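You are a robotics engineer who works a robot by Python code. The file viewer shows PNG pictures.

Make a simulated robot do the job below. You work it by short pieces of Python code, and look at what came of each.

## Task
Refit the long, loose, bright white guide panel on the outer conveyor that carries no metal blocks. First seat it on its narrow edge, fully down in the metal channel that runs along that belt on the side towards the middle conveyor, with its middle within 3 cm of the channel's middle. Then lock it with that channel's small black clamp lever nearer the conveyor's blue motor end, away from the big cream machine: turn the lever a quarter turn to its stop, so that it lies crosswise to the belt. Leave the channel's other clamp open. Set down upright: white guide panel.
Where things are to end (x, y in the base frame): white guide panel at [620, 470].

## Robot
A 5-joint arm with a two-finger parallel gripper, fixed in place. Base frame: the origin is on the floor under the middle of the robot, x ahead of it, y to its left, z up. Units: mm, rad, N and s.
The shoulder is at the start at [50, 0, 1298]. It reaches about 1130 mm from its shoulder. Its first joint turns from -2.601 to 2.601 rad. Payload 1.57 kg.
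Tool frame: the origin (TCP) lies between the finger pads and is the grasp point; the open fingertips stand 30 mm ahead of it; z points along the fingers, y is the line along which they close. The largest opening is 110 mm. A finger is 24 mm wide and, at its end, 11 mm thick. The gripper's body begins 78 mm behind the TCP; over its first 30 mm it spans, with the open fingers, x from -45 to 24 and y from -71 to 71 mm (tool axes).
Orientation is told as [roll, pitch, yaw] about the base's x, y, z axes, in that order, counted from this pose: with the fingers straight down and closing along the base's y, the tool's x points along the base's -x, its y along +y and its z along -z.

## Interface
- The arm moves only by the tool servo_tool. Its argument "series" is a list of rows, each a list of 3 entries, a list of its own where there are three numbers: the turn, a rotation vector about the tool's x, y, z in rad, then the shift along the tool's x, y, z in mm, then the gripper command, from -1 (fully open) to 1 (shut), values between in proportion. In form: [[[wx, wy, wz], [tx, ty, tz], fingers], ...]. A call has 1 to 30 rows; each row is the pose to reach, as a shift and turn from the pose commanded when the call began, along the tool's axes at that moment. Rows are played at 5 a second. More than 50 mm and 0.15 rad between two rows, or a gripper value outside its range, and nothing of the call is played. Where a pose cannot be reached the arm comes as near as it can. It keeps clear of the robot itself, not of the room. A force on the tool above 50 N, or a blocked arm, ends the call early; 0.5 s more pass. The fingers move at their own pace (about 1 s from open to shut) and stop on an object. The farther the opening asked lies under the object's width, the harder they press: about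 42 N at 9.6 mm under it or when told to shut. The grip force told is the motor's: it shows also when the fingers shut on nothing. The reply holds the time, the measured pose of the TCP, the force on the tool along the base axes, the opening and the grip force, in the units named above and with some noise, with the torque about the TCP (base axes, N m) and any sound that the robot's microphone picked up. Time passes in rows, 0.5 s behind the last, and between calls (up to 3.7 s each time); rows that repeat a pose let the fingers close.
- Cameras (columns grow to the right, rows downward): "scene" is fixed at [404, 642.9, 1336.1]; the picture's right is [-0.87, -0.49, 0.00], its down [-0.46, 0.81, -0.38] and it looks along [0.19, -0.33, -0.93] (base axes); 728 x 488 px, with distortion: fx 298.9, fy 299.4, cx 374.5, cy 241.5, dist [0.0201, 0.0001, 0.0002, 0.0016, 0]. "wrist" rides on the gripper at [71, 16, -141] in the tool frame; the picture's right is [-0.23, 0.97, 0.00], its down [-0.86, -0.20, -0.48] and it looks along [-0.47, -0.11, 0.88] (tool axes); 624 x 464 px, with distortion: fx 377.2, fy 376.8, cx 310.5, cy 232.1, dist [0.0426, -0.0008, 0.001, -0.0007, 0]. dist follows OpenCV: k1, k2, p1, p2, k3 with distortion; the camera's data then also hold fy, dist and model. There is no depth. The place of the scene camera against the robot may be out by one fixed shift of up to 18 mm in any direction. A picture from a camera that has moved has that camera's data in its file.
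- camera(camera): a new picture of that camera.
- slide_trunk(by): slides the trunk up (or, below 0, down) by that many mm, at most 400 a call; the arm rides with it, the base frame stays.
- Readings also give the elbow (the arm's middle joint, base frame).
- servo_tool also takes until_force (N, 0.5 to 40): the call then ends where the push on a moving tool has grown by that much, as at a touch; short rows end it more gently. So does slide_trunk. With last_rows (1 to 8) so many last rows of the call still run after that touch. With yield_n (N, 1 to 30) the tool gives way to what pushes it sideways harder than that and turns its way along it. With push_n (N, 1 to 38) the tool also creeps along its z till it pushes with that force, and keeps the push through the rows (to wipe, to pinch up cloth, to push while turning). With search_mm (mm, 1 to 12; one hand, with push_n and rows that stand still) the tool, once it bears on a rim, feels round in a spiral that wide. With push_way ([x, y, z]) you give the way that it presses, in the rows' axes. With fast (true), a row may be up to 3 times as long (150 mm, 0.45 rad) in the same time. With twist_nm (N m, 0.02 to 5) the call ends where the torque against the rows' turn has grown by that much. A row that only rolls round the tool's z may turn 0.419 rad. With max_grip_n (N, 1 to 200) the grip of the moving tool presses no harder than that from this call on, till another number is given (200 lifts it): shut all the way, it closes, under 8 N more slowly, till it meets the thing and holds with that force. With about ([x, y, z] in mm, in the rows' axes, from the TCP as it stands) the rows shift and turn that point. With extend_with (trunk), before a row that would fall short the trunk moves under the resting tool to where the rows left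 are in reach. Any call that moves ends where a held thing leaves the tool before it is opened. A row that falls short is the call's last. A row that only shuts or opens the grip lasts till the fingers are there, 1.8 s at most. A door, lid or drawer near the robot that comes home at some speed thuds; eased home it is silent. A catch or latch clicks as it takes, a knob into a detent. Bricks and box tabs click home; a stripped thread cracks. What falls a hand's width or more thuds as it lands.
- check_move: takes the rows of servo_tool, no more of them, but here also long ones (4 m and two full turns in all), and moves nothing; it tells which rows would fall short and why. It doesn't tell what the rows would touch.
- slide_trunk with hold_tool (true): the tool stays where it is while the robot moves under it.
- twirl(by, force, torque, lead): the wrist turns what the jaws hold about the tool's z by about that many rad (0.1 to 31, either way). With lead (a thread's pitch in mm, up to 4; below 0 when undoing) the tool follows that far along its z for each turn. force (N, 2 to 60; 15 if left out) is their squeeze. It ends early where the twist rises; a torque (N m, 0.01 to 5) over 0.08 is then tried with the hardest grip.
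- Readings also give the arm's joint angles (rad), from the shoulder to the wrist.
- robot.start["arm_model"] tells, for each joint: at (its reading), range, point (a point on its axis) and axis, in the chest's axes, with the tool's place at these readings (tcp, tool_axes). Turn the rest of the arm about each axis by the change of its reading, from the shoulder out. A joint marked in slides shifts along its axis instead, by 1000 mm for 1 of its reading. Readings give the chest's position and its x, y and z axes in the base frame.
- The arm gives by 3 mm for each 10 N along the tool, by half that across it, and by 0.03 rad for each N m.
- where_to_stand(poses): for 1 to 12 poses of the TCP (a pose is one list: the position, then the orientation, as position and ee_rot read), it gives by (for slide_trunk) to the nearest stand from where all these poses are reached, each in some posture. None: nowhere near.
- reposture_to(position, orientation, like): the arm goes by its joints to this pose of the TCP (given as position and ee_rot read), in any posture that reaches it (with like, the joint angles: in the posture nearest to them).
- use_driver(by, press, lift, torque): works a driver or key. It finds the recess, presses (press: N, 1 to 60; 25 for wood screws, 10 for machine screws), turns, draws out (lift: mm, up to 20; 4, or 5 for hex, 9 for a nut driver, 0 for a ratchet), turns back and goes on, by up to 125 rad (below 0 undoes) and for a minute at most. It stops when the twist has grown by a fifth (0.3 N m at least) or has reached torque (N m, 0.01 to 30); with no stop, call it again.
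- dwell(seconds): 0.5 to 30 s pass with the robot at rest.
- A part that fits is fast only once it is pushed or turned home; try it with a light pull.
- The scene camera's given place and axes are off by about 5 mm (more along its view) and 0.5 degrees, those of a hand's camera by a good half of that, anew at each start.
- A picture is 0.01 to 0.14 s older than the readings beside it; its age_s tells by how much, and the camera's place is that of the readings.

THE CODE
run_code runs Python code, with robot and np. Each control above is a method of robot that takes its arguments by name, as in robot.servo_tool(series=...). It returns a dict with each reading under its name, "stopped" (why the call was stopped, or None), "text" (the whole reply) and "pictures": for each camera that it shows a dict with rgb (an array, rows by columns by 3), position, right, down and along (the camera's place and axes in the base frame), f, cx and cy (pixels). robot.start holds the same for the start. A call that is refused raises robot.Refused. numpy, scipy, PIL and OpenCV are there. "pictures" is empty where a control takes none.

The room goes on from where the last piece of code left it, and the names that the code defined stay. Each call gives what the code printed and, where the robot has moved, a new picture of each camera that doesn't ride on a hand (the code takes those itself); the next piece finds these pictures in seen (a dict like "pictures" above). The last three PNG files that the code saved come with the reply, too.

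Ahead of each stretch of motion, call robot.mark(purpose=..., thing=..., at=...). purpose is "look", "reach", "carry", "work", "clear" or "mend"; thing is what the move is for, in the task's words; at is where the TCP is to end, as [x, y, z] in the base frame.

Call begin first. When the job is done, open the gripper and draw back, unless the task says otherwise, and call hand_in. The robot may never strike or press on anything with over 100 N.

Request:
begin()

```text
The code runs in /workdir/runs/start0.
time: 0.0
position: [260.0, 527.4, 1060.4]
ee_rot: [-0.001, 0.0, -0.001]
force: [-0.6, 0.3, -0.4]
torque: [0.01, 0.01, 0.0]
grip_width: 110.0
finger_force: 0.1
joint angles: [-1.192, 0.0, 0.0, 0.047, 0.0, -1.571, 1.19]
elbow: [225.4, 432.5, 1298.3]
trunk travel left (down, up): [-793.0, 177.0]
chest position: [-0.7, 1.2, 1297.9]
chest axes: [[1.0, 0.0, 0.0002], [0.0, 1.0, -0.0001], [-0.0002, 0.0001, 1.0]]
at 0 s; pictures: scene
```

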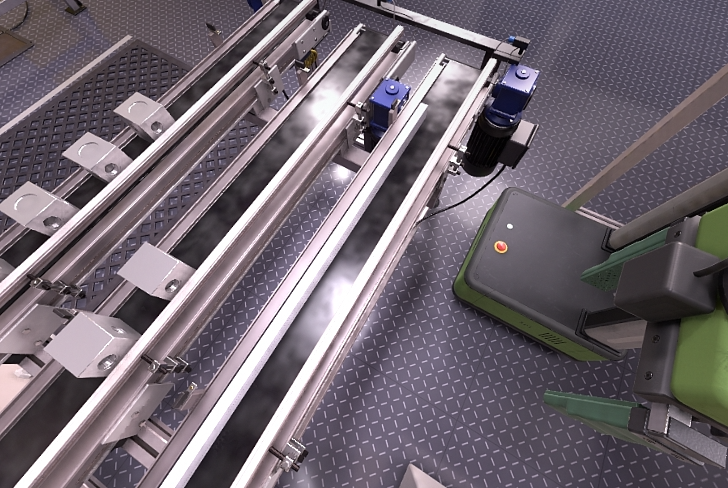

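```python
import json
from PIL import Image
s=robot.start
for k,v in s.items():
    if k!='pictures': print(k, v)
for k,p in s['pictures'].items():
    print(k,{a:b for a,b in p.items() if a!='rgb'})
w=robot.camera(camera='wrist')
print(w['text'])
pw=w['pictures']['wrist']
print({a:b for a,b in pw.items() if a!='rgb'})
Image.fromarray(pw['rgb']).save('w0.png')
ps=s['pictures']['scene']
Image.fromarray(ps['rgb']).resize((728*2,488*2),Image.LANCZOS).save('s0.png')
```

```text
stopped None
text time: 0.0
position: [260.0, 527.4, 1060.4]
ee_rot: [-0.001, 0.0, -0.001]
force: [-0.6, 0.3, -0.4]
torque: [0.01, 0.01, 0.0]
grip_width: 110.0
finger_force: 0.1
joint angles: [-1.192, 0.0, 0.0, 0.047, 0.0, -1.571, 1.19]
elbow: [225.4, 432.5, 1298.3]
trunk travel left (down, up): [-793.0, 177.0]
chest position: [-0.7, 1.2, 1297.9]
chest axes: [[1.0, 0.0, 0.0002], [0.0, 1.0, -0.0001], [-0.0002, 0.0001, 1.0]]
time 0.0
position [260.0, 527.4, 1060.4]
ee_rot [-0.001, 0.0, -0.001]
force [-0.6, 0.3, -0.4]
torque [0.01, 0.01, 0.0]
grip_width 110.0
finger_force 0.1
joint angles [-1.192, 0.0, 0.0, 0.047, 0.0, -1.571, 1.19]
elbow [225.4, 432.5, 1298.3]
trunk travel left (down, up) [-793.0, 177.0]
chest position [-0.7, 1.2, 1297.9]
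chest axes [[1.0, 0.0, 0.0002], [0.0, 1.0, -0.0001], [-0.0002, 0.0001, 1.0]]
arm_model {'at': [-1.19119, 0.0, 0.0, 0.04747, 0.00035, -1.57045, 1.19119], 'range': [[-2.56563, 2.56563], [0.0, 0.0], [0.0, 0.0], [0.0, 0.38397], [-2.86234, 2.86234], [-2.00713, 2.00713], [-3.00197, 3.00197]], 'point': [[50.2, -0.1, -109.9], [50.2, -0.1, 0.1], [198.5, 371.5, 0.1], [223.5, 434.2, 0.1], [223.5, 434.2, 0.1], [260.5, 527.0, 0.1], [260.5, 527.1, -64.9]], 'axis': [[-0.0002, 0.0001, -1.0], [0.0, 0.0, 0.0], [0.0, 0.0, 0.0], [0.3705, 0.9288, 0.0], [0.3705, 0.9288, 0.0], [0.9288, -0.3705, -0.0005], [-0.0003, 0.0004, -1.0]], 'slides': [False, False, False, True, False, False, False], 'tcp': [260.4, 527.1, -237.9], 'tool_axes': [[-1.0, -0.0001, 0.0003], [-0.0001, 1.0, 0.0004], [-0.0003, 0.0004, -1.0]]}
scene {'position': array([ 404. ,  642.9, 1336.1]), 'right': array([-0.8706, -0.492 ,  0.    ]), 'down': array([-0.4554,  0.8058, -0.3785]), 'along': array([ 0.1862, -0.3295, -0.9256]), 'f': 298.9, 'cx': 374.5, 'cy': 241.5, 'fy': 299.4, 'dist': array([0.0201, 0.0001, 0.0002, 0.0016, 0.    ]), 'model': 'radial', 'age_s': 0.085}
wrist {'position': array([ 189.5,  543.1, 1200.9]), 'right': array([ 2.266e-01,  9.740e-01, -7.000e-04]), 'down': array([ 0.8559, -0.1988,  0.4773]), 'along': array([ 0.4647, -0.1087, -0.8788]), 'f': 377.2, 'cx': 310.5, 'cy': 232.1, 'fy': 376.8, 'dist': array([ 0.0426, -0.0008,  0.001 , -0.0007,  0.    ]), 'model': 'radial', 'age_s': 0.017}
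taken
{'position': array([ 189.5,  543.1, 1200.9]), 'right': array([ 2.266e-01,  9.740e-01, -7.000e-04]), 'down': array([ 0.8559, -0.1988,  0.4773]), 'along': array([ 0.4647, -0.1087, -0.8788]), 'f': 377.2, 'cx': 310.5, 'cy': 232.1, 'fy': 376.8, 'dist': array([ 0.0426, -0.0008,  0.001 , -0.0007,  0.    ]), 'model': 'radial', 'age_s': 0.017}
at 0 s; pictures: w0.png, s0.png
```

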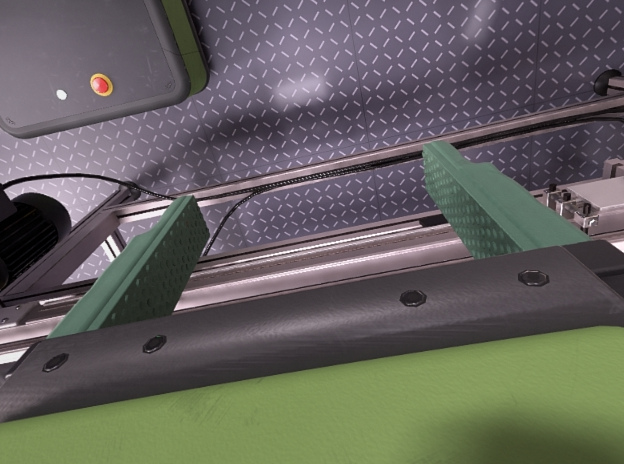

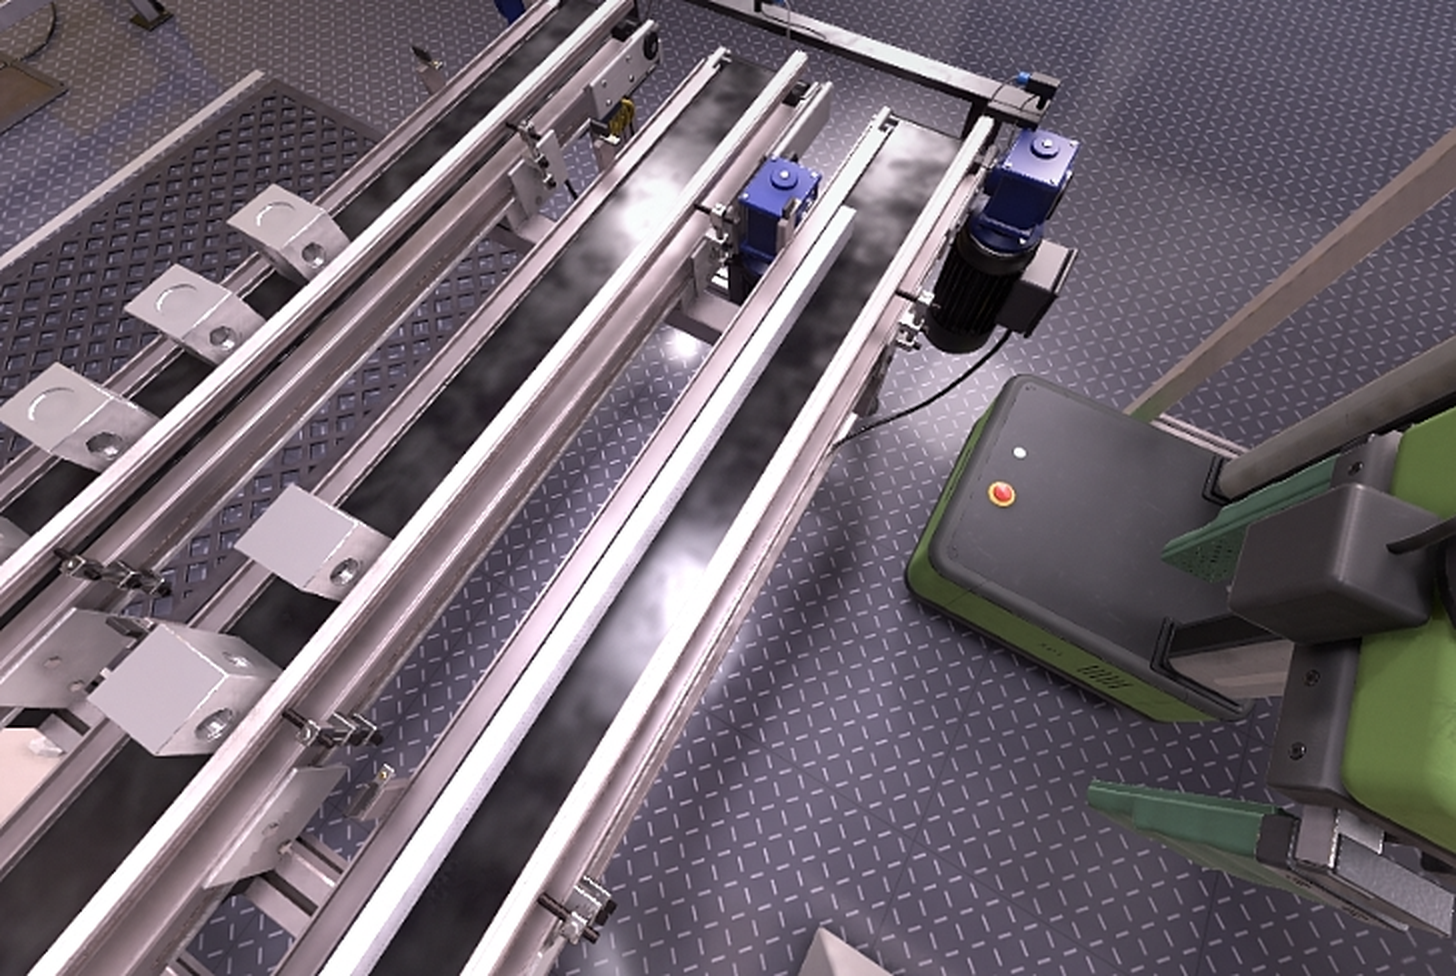

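```python
import cv2
from scipy.spatial.transform import Rotation as Rot
def K(p): return np.array([[p['f'],0,p['cx']],[0,p.get('fy',p['f']),p['cy']],[0,0,1.]])
def Rc(p): return np.array([p['right'],p['down'],p['along']],float)
def ray(p,u,v):
    n=cv2.undistortPoints(np.array([[[u,v]]],float),K(p),np.array(p['dist'],float))[0,0]
    d=Rc(p).T@np.array([n[0],n[1],1.]); return d/np.linalg.norm(d)
def hit(p,u,v,val,ax=2):
    d=ray(p,u,v); o=np.array(p['position'],float); return o+d*(val-o[ax])/d[ax]
def proj(p,P):
    P=np.atleast_2d(np.array(P,float)); c=(P-np.array(p['position']))@Rc(p).T
    uv,_=cv2.projectPoints(c,np.zeros(3),np.zeros(3),K(p),np.array(p['dist'],float)); return uv[:,0,:]
def crop(p,x0,y0,x1,y1,sc,name,grid=10,gamma=1.0):
    im=p['rgb'][y0:y1,x0:x1]
    if gamma!=1: im=(255*(im/255.)**gamma).astype(np.uint8)
    im=cv2.resize(im,None,fx=sc,fy=sc,interpolation=cv2.INTER_CUBIC).copy()
    if grid:
        for x in range((x0//grid+1)*grid,x1,grid):
            X=int((x-x0+.5)*sc); cv2.line(im,(X,0),(X,8),(255,255,0),1)
            if x%(2*grid)==0: cv2.putText(im,str(x),(X-12,22),0,0.4,(255,255,0),1)
        for y in range((y0//grid+1)*grid,y1,grid):
            Y=int((y-y0+.5)*sc); cv2.line(im,(0,Y),(8,Y),(255,255,0),1)
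            if y%(2*grid)==0: cv2.putText(im,str(y),(10,Y+4),0,0.4,(255,255,0),1)
    Image.fromarray(im).save(name)
# average several pictures to reduce grain
ims=[robot.camera(camera='scene')['pictures']['scene']['rgb'].astype(float) for i in range(6)]
S0=dict(ps); S0['rgb']=np.mean(ims,0).round().astype(np.uint8)
crop(S0,340,30,540,210,6,'a.png')
crop(S0,130,330,330,488,6,'b.png')
crop(S0,240,180,440,360,6,'c.png')
```

```text
at 0 s; pictures: a.png, b.png, c.png
```

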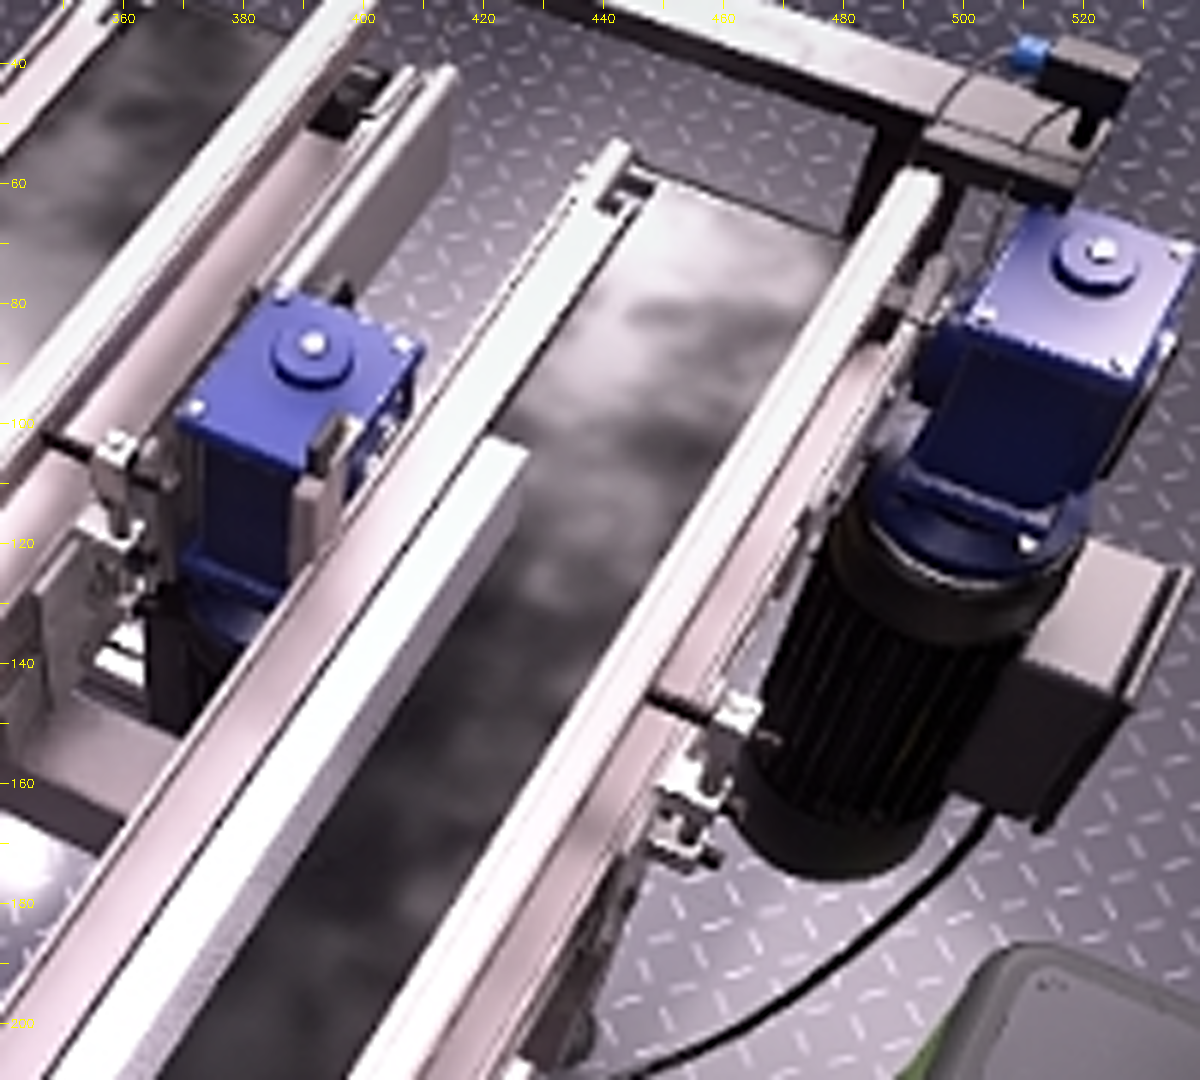

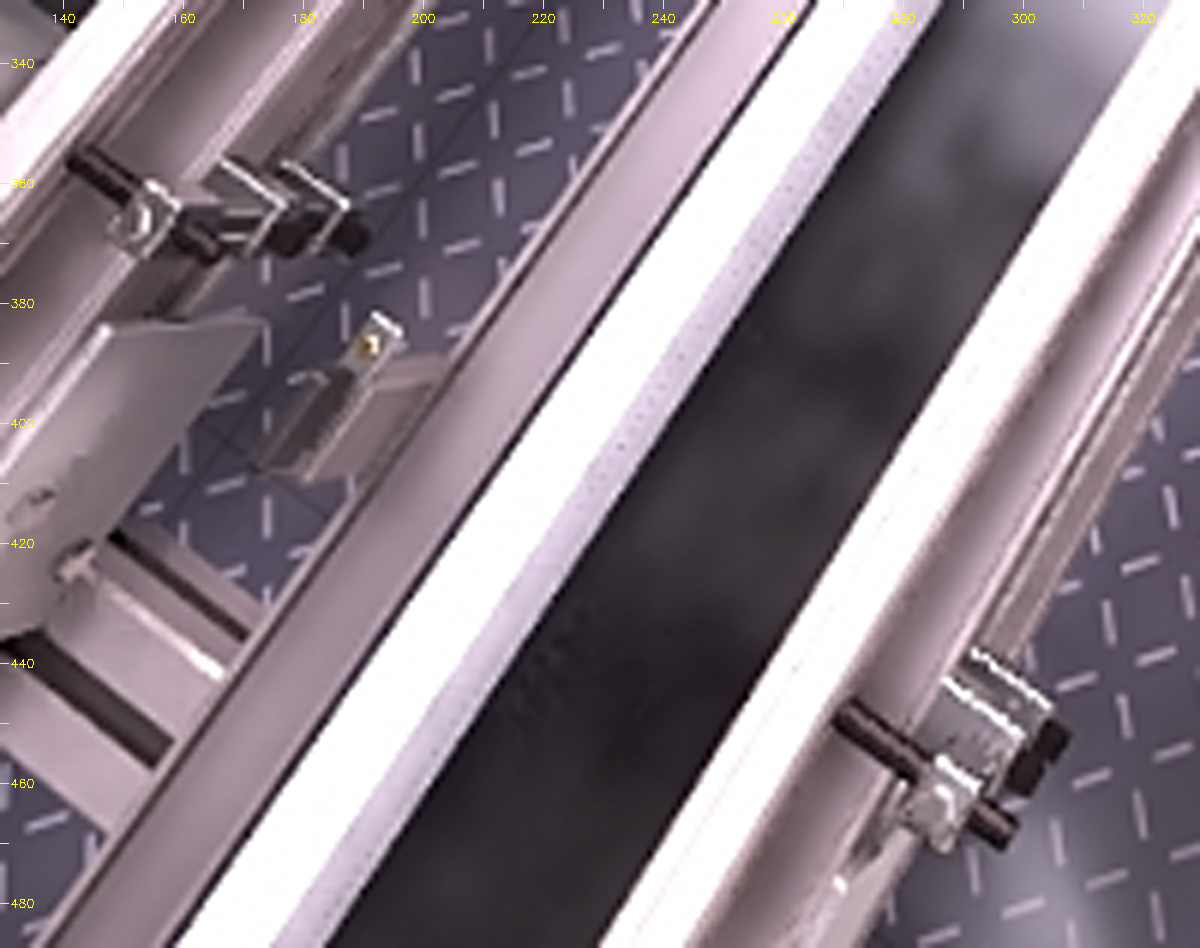

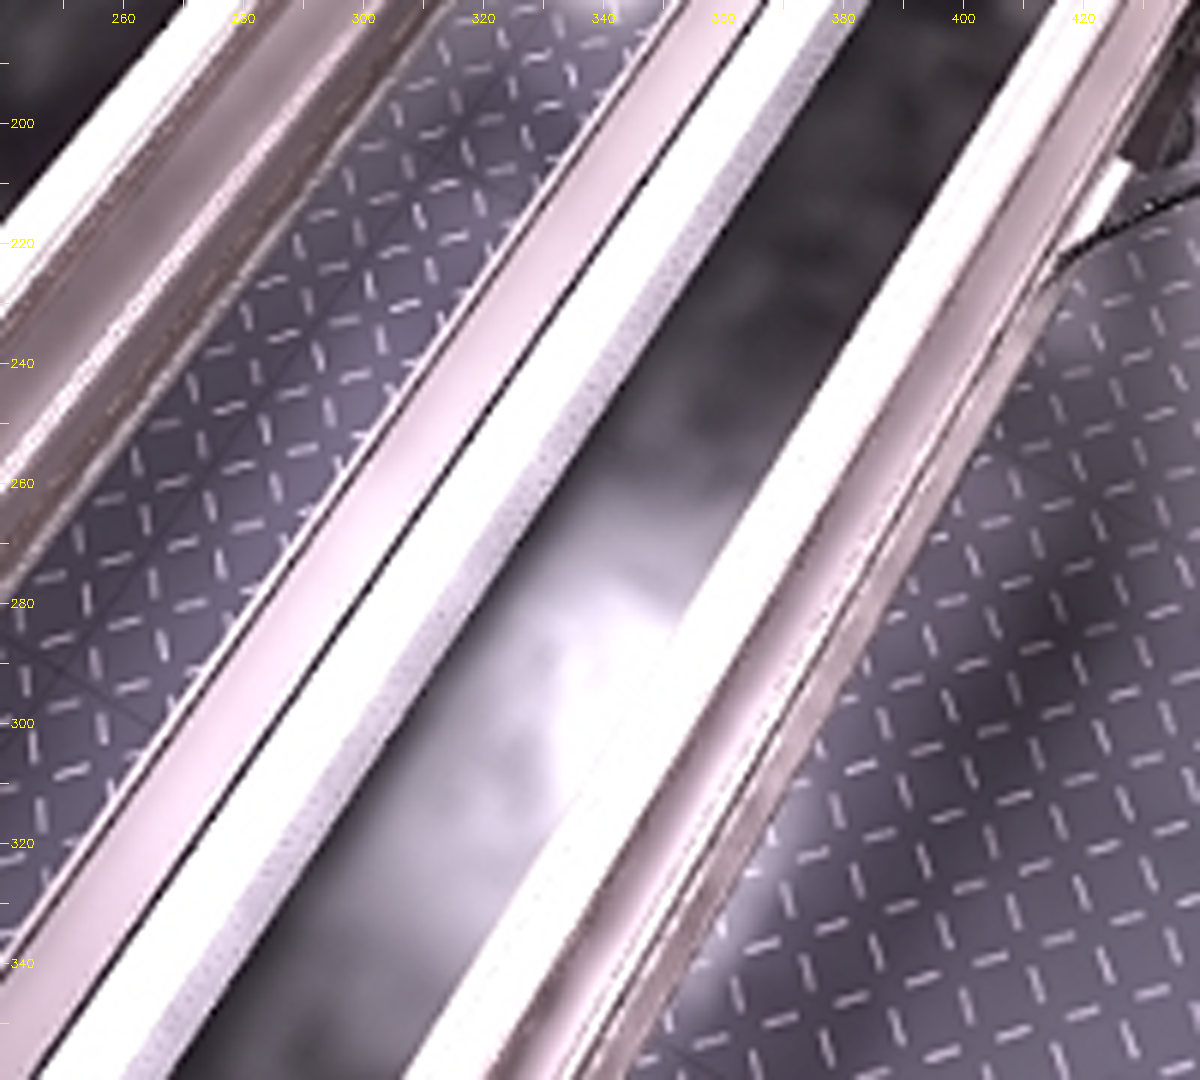

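```python
def px(x0,y0,sc,X,Y): return (x0+X/sc-.5,y0+Y/sc-.5)
pts={
'ch far edge b':px(130,330,6,50,940),'ch far b2':px(130,330,6,705,3),'ch far c':px(240,180,6,668,3),'ch far a':px(340,30,6,575,180),
'panel top far b':px(130,330,6,178,945),'b2':px(130,330,6,818,3),'c':px(240,180,6,772,3),'a':px(340,30,6,487,437),
'panel top near b':px(130,330,6,272,945),'nb2':px(130,330,6,893,3),'nc':px(240,180,6,830,3),'na':px(340,30,6,530,452),
'panel bot near b':px(130,330,6,328,945),'bb2':px(130,330,6,938,3),'bc':px(240,180,6,870,3),'ba':px(340,30,6,519,520),
'rail b':px(130,330,6,602,945),'rail c':px(240,180,6,1048,3),'rail a':px(340,30,6,905,170),
'pivot b':px(130,330,6,370,345),'lever end b':px(130,330,6,275,465),'pivot a':px(340,30,6,345,425),'ch end':px(340,30,6,620,143)}
for k,(u,v) in pts.items():
    d=ray(S0,u,v)
    print(k,round(u,1),round(v,1),'dx/dz %.4f dy/dz %.4f'%(d[0]/-d[2],d[1]/-d[2]),hit(S0,u,v,620,0).round(0),hit(S0,u,v,950).round(0))
```

```text
ch far edge b 137.8 486.2 dx/dz 0.4056 dy/dz 0.5667 [620. 945. 804.] [561. 862. 950.]
ch far b2 247.0 330.0 dx/dz 0.4073 dy/dz 0.1127 [620. 703. 806.] [561. 686. 950.]
ch far c 350.8 180.0 dx/dz 0.4112 dy/dz -0.5377 [620. 360. 811.] [563. 435. 950.]
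ch far a 435.3 59.5 dx/dz 0.4095 dy/dz -1.3108 [620. -49. 809.] [562. 137. 950.]
panel top far b 159.2 487.0 dx/dz 0.3549 dy/dz 0.5412 [620. 972. 728.] [541. 852. 950.]
b2 265.8 330.0 dx/dz 0.3547 dy/dz 0.0832 [620. 694. 727.] [541. 675. 950.]
c 368.2 180.0 dx/dz 0.3517 dy/dz -0.5714 [620. 292. 722.] [540. 422. 950.]
a 420.7 102.3 dx/dz 0.3509 dy/dz -1.0361 [620.   5. 721.] [539. 243. 950.]
panel top near b 174.8 487.0 dx/dz 0.3186 dy/dz 0.5214 [620. 996. 658.] [527. 844. 950.]
nb2 278.3 330.0 dx/dz 0.3197 dy/dz 0.0636 [620. 686. 660.] [527. 667. 950.]
nc 377.8 180.0 dx/dz 0.3185 dy/dz -0.5901 [620. 243. 658.] [527. 415. 950.]
na 427.8 104.8 dx/dz 0.3169 dy/dz -1.0384 [620. -65. 654.] [526. 242. 950.]
panel bot near b 184.2 487.0 dx/dz 0.2969 dy/dz 0.5095 [ 620. 1014.  609.] [519. 840. 950.]
bb2 285.8 330.0 dx/dz 0.2987 dy/dz 0.0518 [620. 680. 613.] [519. 663. 950.]
bc 384.5 180.0 dx/dz 0.2956 dy/dz -0.6030 [620. 202. 605.] [518. 410. 950.]
ba 426.0 116.2 dx/dz 0.2956 dy/dz -0.9762 [620. -71. 605.] [518. 266. 950.]
rail b 229.8 487.0 dx/dz 0.1906 dy/dz 0.4511 [ 620. 1154.  203.] [478. 817. 950.]
rail c 414.2 180.0 dx/dz 0.1938 dy/dz -0.6603 [620. -93. 222.] [479. 388. 950.]
rail a 490.3 57.8 dx/dz 0.1862 dy/dz -1.4461 [  620. -1035.   176.] [476.  85. 950.]
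pivot b 191.2 387.0 dx/dz 0.4483 dy/dz 0.3224 [620. 798. 854.] [577. 767. 950.]
lever end b 175.3 407.0 dx/dz 0.4518 dy/dz 0.3837 [620. 826. 858.] [578. 791. 950.]
pivot a 397.0 100.3 dx/dz 0.4479 dy/dz -0.9953 [620. 163. 854.] [577. 259. 950.]
ch end 442.8 53.3 dx/dz 0.3960 dy/dz -1.3661 [ 620. -102.  791.] [557. 115. 950.]
at 0 s; pictures: none, as the robot has not moved
```

```python
R0=np.diag([-1.,1,-1])
def Rof(rpy): return Rot.from_euler('xyz',rpy).as_matrix()@R0
def rpyof(R): return Rot.from_matrix(R@R0.T).as_euler('xyz')
def Rz(a): return Rot.from_rotvec([0,0,a]).as_matrix()
def Rx(a): return Rot.from_rotvec([a,0,0]).as_matrix()
def Ry(a): return Rot.from_rotvec([0,a,0]).as_matrix()
cur={'p':np.array([260.0,527.4,1060.4]),'R':Rof([0,0,0])}
def rows_for(poses,base=None):
    b=base or cur; out=[]
    for p,R,g in poses:
        out.append([Rot.from_matrix(b['R'].T@R).as_rotvec().tolist(),(b['R'].T@(np.array(p,float)-b['p'])).tolist(),float(g)])
    return out
for p,R in [([560,620,1060],Rx(.6)@Rz(np.pi/2)@R0),([570,540,1060],Rz(np.pi/2)@R0),([570,540,1020],Rz(np.pi/2)@R0),([570,540,980],Rz(np.pi/2)@R0),([570,540,900],Rz(np.pi/2)@R0),([570,540,790],Rz(np.pi/2)@R0)]:
    r=robot.check_move(series=rows_for([(p,R,-1)])); print(p,r['text'])
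print(robot.where_to_stand(poses=[[570,540,790,0,0,1.57]]))
print(robot.where_to_stand(poses=[[570,540,790,0,0,1.57],[570,540,860,0,0,1.57]]))
crop(pw,400,60,624,280,5,'a.png')
crop(pw,0,160,260,400,4,'b.png')
```

```text
[560, 620, 1060] would fall short: row 1 (row 1: the arm can't take that pose from this posture; short by 254.0 mm and 1.326 rad; no clear posture reaches the last pose from here; it does with the tool turned by [-0.524, 0.0, 0.0] rad about the base axes; with extend_with the robot looks for a place from which the rows are in reach)
[570, 540, 1060] every row is in reach
[570, 540, 1020] would fall short: row 1 (row 1: the arm can't take that pose from this posture; short by 294.0 mm and 1.484 rad; no clear posture reaches the last pose from here; with extend_with the robot looks for a place from which the rows are in reach)
[570, 540, 980] would fall short: row 1 (row 1: the arm can't take that pose from this posture; short by 311.0 mm and 1.518 rad; no clear posture reaches the last pose from here; with extend_with the robot looks for a place from which the rows are in reach)
[570, 540, 900] would fall short: row 1 (row 1: the arm can't take that pose from this posture; short by 347.0 mm and 1.571 rad; no clear posture reaches the last pose from here; with extend_with the robot looks for a place from which the rows are in reach)
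[570, 540, 790] would fall short: row 1 (row 1: the arm can't take that pose from this posture; short by 410.0 mm and 1.571 rad; no clear posture reaches the last pose from here; with extend_with the robot looks for a place from which the rows are in reach)
{'stopped': None, 'text': 'by: None', 'by': None, 'pictures': {}}
{'stopped': None, 'text': 'by: None', 'by': None, 'pictures': {}}
at 0 s; pictures: scene, a.png, b.png
```

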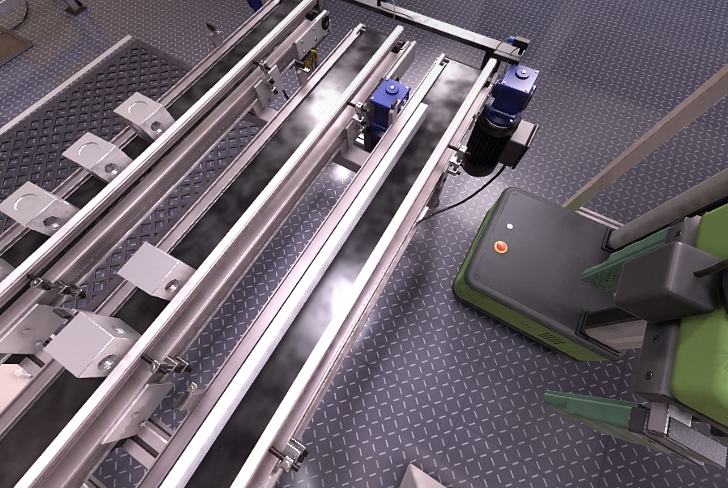

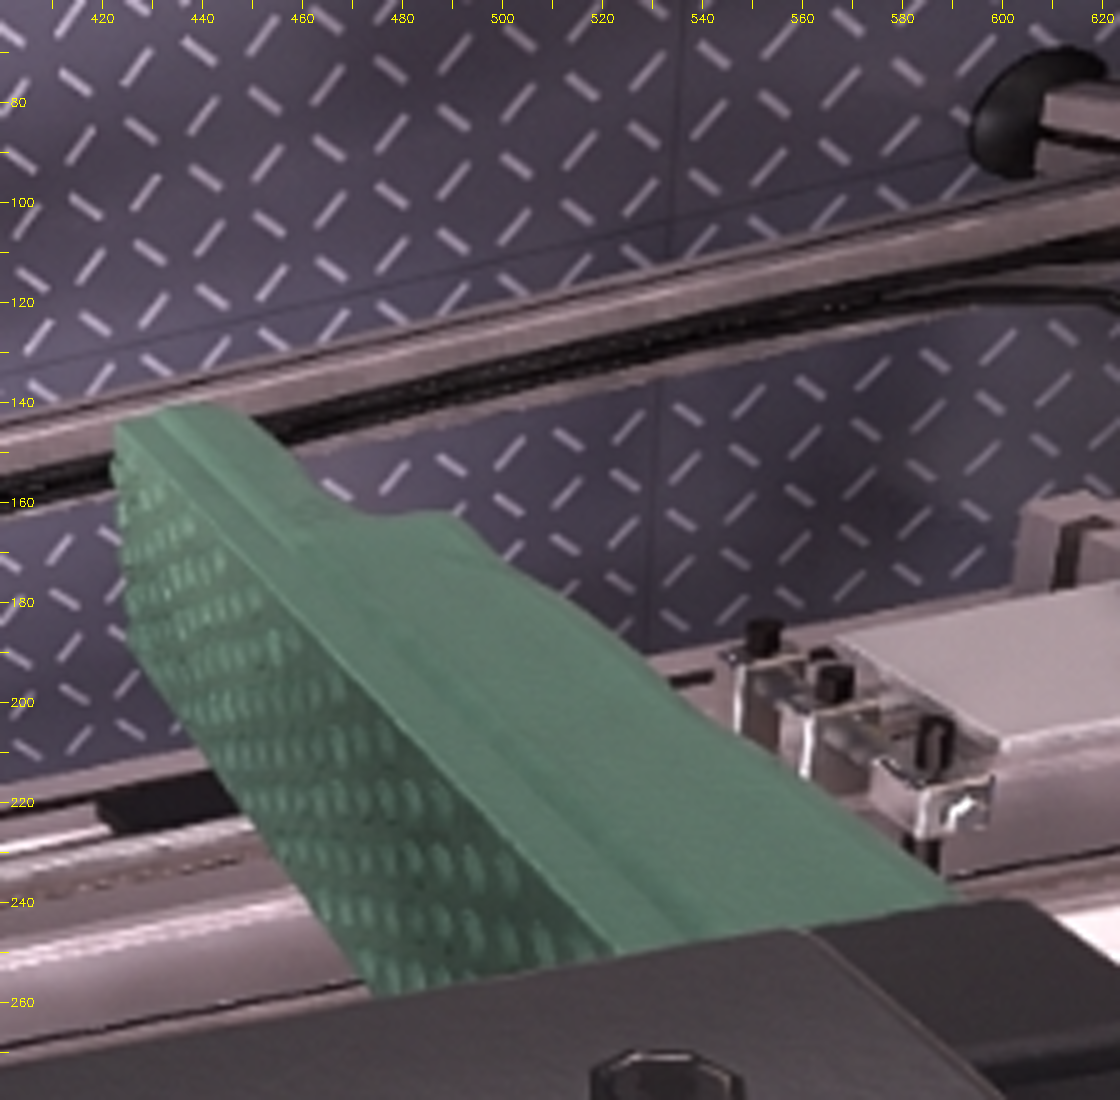

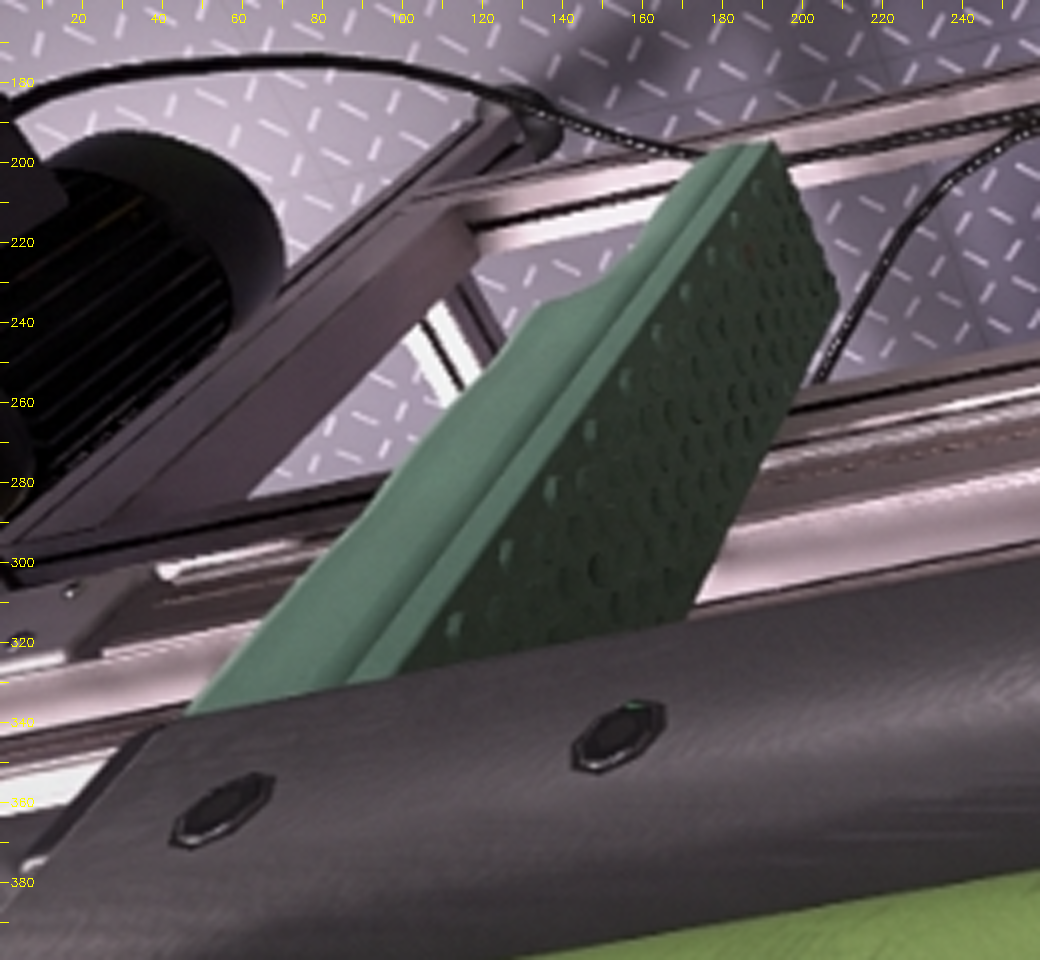

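```python
for dz in (-30,-20,-10,-5,-2,5,10,20,30):
    r=robot.check_move(series=rows_for([(cur['p']+[0,0,dz],R0,-1)])); print(dz,r['text'][:130])
# wrist camera in tool frame from the readings
Rm=Rof(s['ee_rot']); pm=np.array(s['position'])
cam_t=Rm.T@(pw['position']-pm); cam_R=Rc(pw)@Rm
print(cam_t,cam_R)
def vcam(p,R):
    c=dict(pw); c['position']=np.array(p)+R@cam_t; M=cam_R@R.T; c['right'],c['down'],c['along']=M; return c
def vis(p,R,pts):
    uv=proj(vcam(p,R),pts); return uv.round(0).tolist()
line=[[585,y,790] for y in (500,700,800,900,1000,1100,1200,1300)]
for yaw,tilt,W in [(np.pi/2,.6,[540,520]),(np.pi/2,.55,[540,560]),(np.pi/4,.45,[500,560]),(np.pi/3,.5,[500,560])]:
    R=Rx(tilt)@Rz(yaw)@R0; p=np.array([W[0],W[1],1298.3])+R[:,2]*238
    print(p.round(0),robot.check_move(series=rows_for([(p,R,-1)]))['text'][:100], vcam(p,R)['position'].round(0)); print('   ',vis(p,R,line))
```

```text
-30 would fall short: row 1 (row 1: the arm can't take that pose from this posture; short by 30.0 mm and 0.0 rad; no clear posture rea
-20 would fall short: row 1 (row 1: the arm can't take that pose from this posture; short by 20.0 mm and 0.0 rad; no clear posture rea
-10 would fall short: row 1 (row 1: the arm can't take that pose from this posture; short by 10.0 mm and 0.0 rad; no clear posture rea
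-5 would fall short: row 1 (row 1: the arm can't take that pose from this posture; short by 5.0 mm and 0.0 rad; no clear posture reac
-2 every row is in reach
5 would fall short: row 1 (row 1: the arm can't take that pose from this posture; short by 5.0 mm and 0.0 rad; no clear posture reac
10 would fall short: row 1 (row 1: the arm can't take that pose from this posture; short by 10.0 mm and 0.0 rad; no clear posture rea
20 would fall short: row 1 (row 1: the arm can't take that pose from this posture; short by 20.0 mm and 0.0 rad; no clear posture rea
30 would fall short: row 1 (row 1: the arm can't take that pose from this posture; short by 30.0 mm and 0.0 rad; no clear posture rea
[  70.51566475   15.48898437 -140.51555924] [[-2.25625887e-01  9.74226326e-01 -2.74226301e-04]
 [-8.56098372e-01 -1.98421202e-01 -4.77101817e-01]
 [-4.64808468e-01 -1.07356392e-01  8.78907796e-01]]
[ 540.  654. 1102.] would fall short: row 1 (row 1: the arm can't take that pose from this posture; short by 293.0 mm an [ 525.  517. 1178.]
    [[23.0, -626.0], [228.0, -43.0], [262.0, 53.0], [284.0, 116.0], [299.0, 160.0], [311.0, 193.0], [319.0, 218.0], [327.0, 238.0]]
[ 540.  684. 1095.] would fall short: row 1 (row 1: the arm can't take that pose from this posture; short by 304.0 mm an [ 525.  551. 1178.]
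    [[-15.0, -737.0], [221.0, -57.0], [258.0, 49.0], [282.0, 118.0], [299.0, 165.0], [311.0, 201.0], [320.0, 228.0], [328.0, 250.0]]
[ 500.  664. 1084.] would fall short: row 1 (row 1: the arm can't take that pose from this posture; short by 254.0 mm an [ 439.  567. 1194.]
    [[-65.0, 16.0], [196.0, 124.0], [272.0, 155.0], [330.0, 179.0], [376.0, 197.0], [414.0, 213.0], [446.0, 225.0], [473.0, 236.0]]
[ 500.  674. 1089.] would fall short: row 1 (row 1: the arm can't take that pose from this posture; short by 260.0 mm an [ 451.  560. 1187.]
    [[-141.0, -157.0], [168.0, 72.0], [241.0, 126.0], [293.0, 165.0], [333.0, 194.0], [364.0, 217.0], [389.0, 235.0], [410.0, 250.0]]
at 0 s; pictures: scene
```

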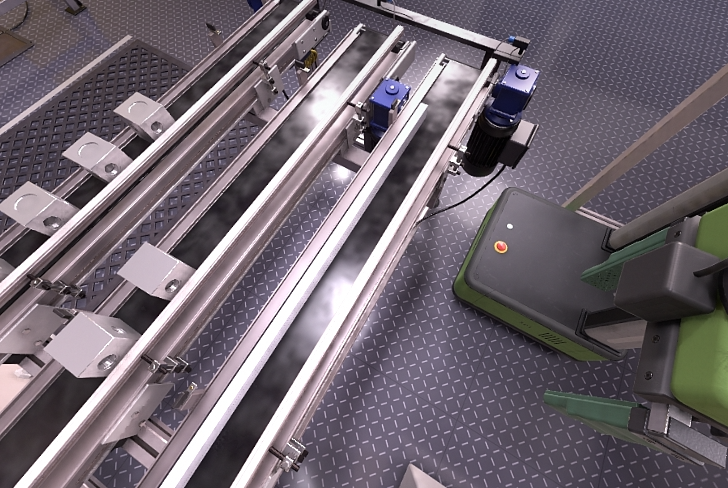

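```python
L=237.9
def ease(n):
    t=np.arange(1,n+1)/n; return 0.5*t+0.5*(3*t*t-2*t**3)
def wpath(W0,yaw0,t0,W1,yaw1,t1,zc,n,g0=-1,g1=-1):
    out=[]
    for a in ease(n):
        W=np.array(W0)*(1-a)+np.array(W1)*a; R=Rx(t0+(t1-t0)*a)@Rz(yaw0+(yaw1-yaw0)*a)@R0
        out.append((np.array([W[0],W[1],zc])+R[:,2]*L,R,g0+(g1-g0)*a))
    return out
def go(poses,**kw):
    r=robot.servo_tool(series=rows_for(poses),**kw)
    if r['stopped'] is None: cur['p']=np.array(poses[-1][0],float); cur['R']=poses[-1][1]
    else: cur['p']=np.array(r['position']); cur['R']=Rof(r['ee_rot'])
    print(r['text']); return r
def shot(cam='wrist',n=5):
    P=[robot.camera(camera=cam)['pictures'][cam] for i in range(n)]
    o=dict(P[-1]); o['rgb']=np.mean([p['rgb'].astype(float) for p in P],0).round().astype(np.uint8)
    for k in ('position','right','down','along'): o[k]=np.mean([p[k] for p in P],0)
    return o
def show(p,name,sc=2): crop(p,0,0,p['rgb'].shape[1],p['rgb'].shape[0],sc,name,grid=20)
path=wpath([260,527.4],0,0,[500,560],np.pi/3,.5,1298.3,11)
c=robot.check_move(series=rows_for(path)); print(c['text'])
if 'every row' in c['text']:
    robot.mark(purpose='look',thing='white guide panel',at=path[-1][0].round(0).tolist())
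    r=go(path); print(path[-1][0],rpyof(path[-1][1]))
    W1=shot(); show(W1,'w1.png')
```

```text
every row is in reach
time: 2.8
position: [500.9, 674.9, 1089.0]
ee_rot: [0.267, -0.428, 0.988]
force: [0.2, -0.3, 0.3]
torque: [0.0, 0.02, 0.04]
grip_width: 110.0
finger_force: 0.0
joint angles: [-0.895, 0.0, 0.0, 0.201, 0.328, -1.189, -0.216]
elbow: [437.1, 485.5, 1299.2]
joints allow a turn about the tool's z of: [3.142, -2.793]
trunk travel left (down, up): [-793.0, 177.0]
chest position: [-0.7, 1.1, 1297.9]
chest axes: [[1.0, 0.0, 0.0002], [0.0, 1.0, 0.0], [-0.0002, 0.0, 1.0]]
[ 500.          674.05533563 1089.52310853] [ 0.26664663 -0.42815681  0.98889652]
at 3 s; pictures: scene, w1.png
```

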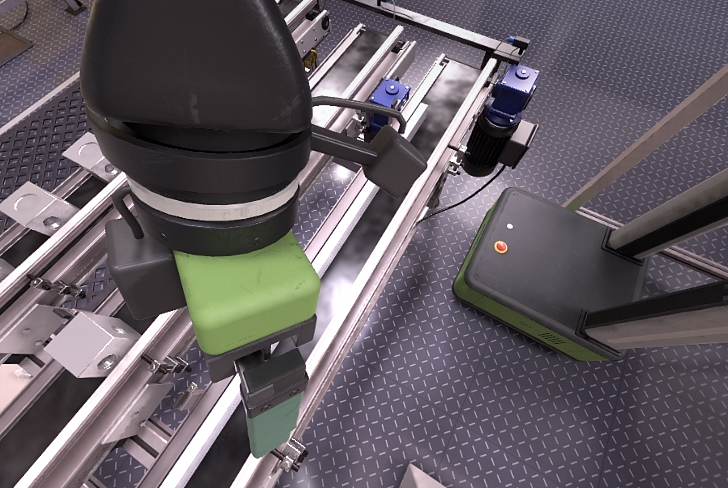

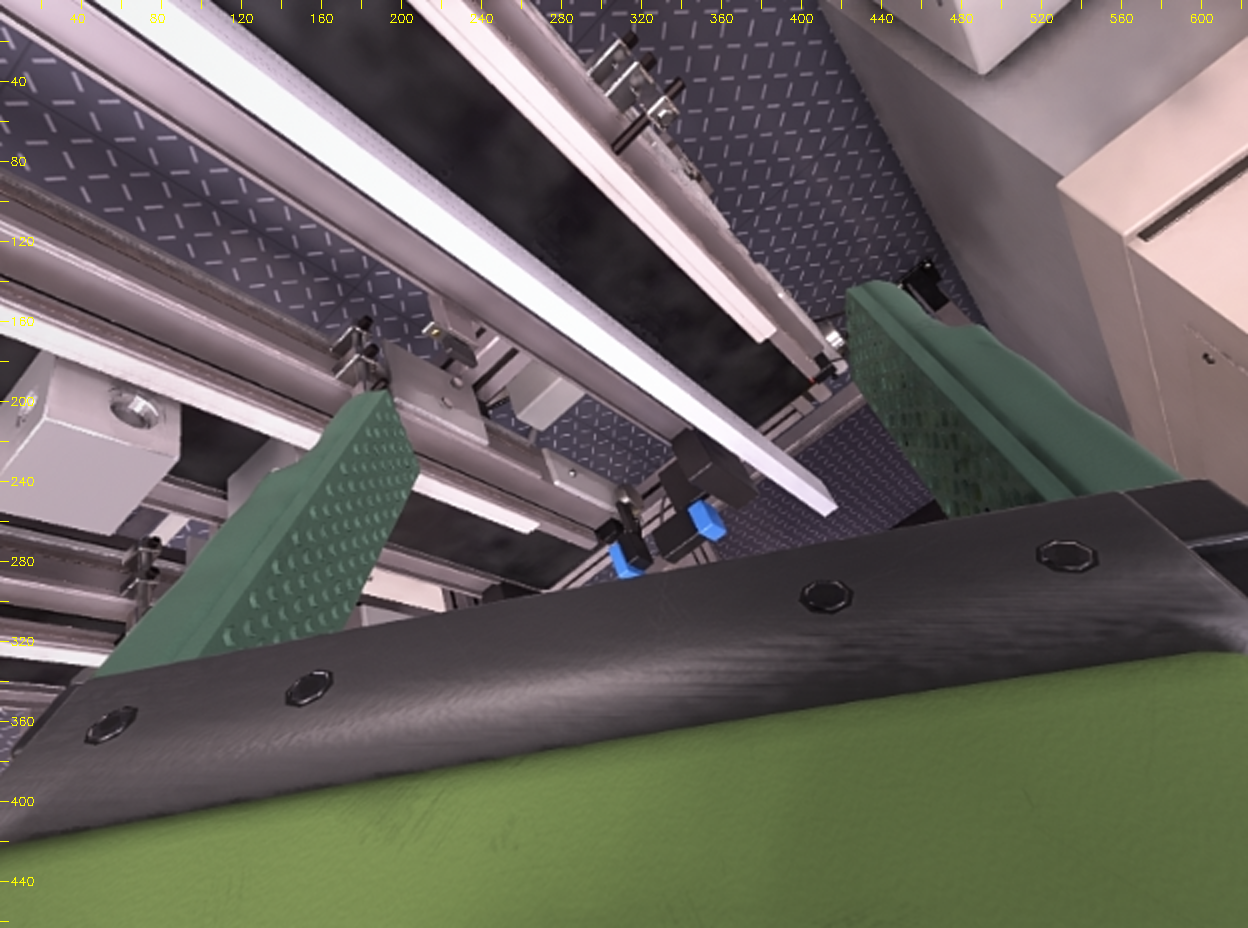

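```python
crop(W1,300,160,440,290,8,'a.png',gamma=.75)
crop(W1,190,120,300,220,10,'b.png',gamma=.8)
crop(W1,0,0,180,130,7,'c.png')
print({a:b for a,b in W1.items() if a!='rgb'})
```

```text
{'position': array([ 450.6,  560.6, 1188.2]), 'right': array([-0.7292,  0.601 ,  0.3272]), 'down': array([0.6007, 0.3332, 0.7268]), 'along': array([ 0.3277,  0.7265, -0.604 ]), 'f': 377.2, 'cx': 310.5, 'cy': 232.1, 'fy': 376.8, 'dist': array([ 0.0426, -0.0008,  0.001 , -0.0007,  0.    ]), 'model': 'radial', 'age_s': 0.029}
at 3 s; pictures: a.png, b.png, c.png
```

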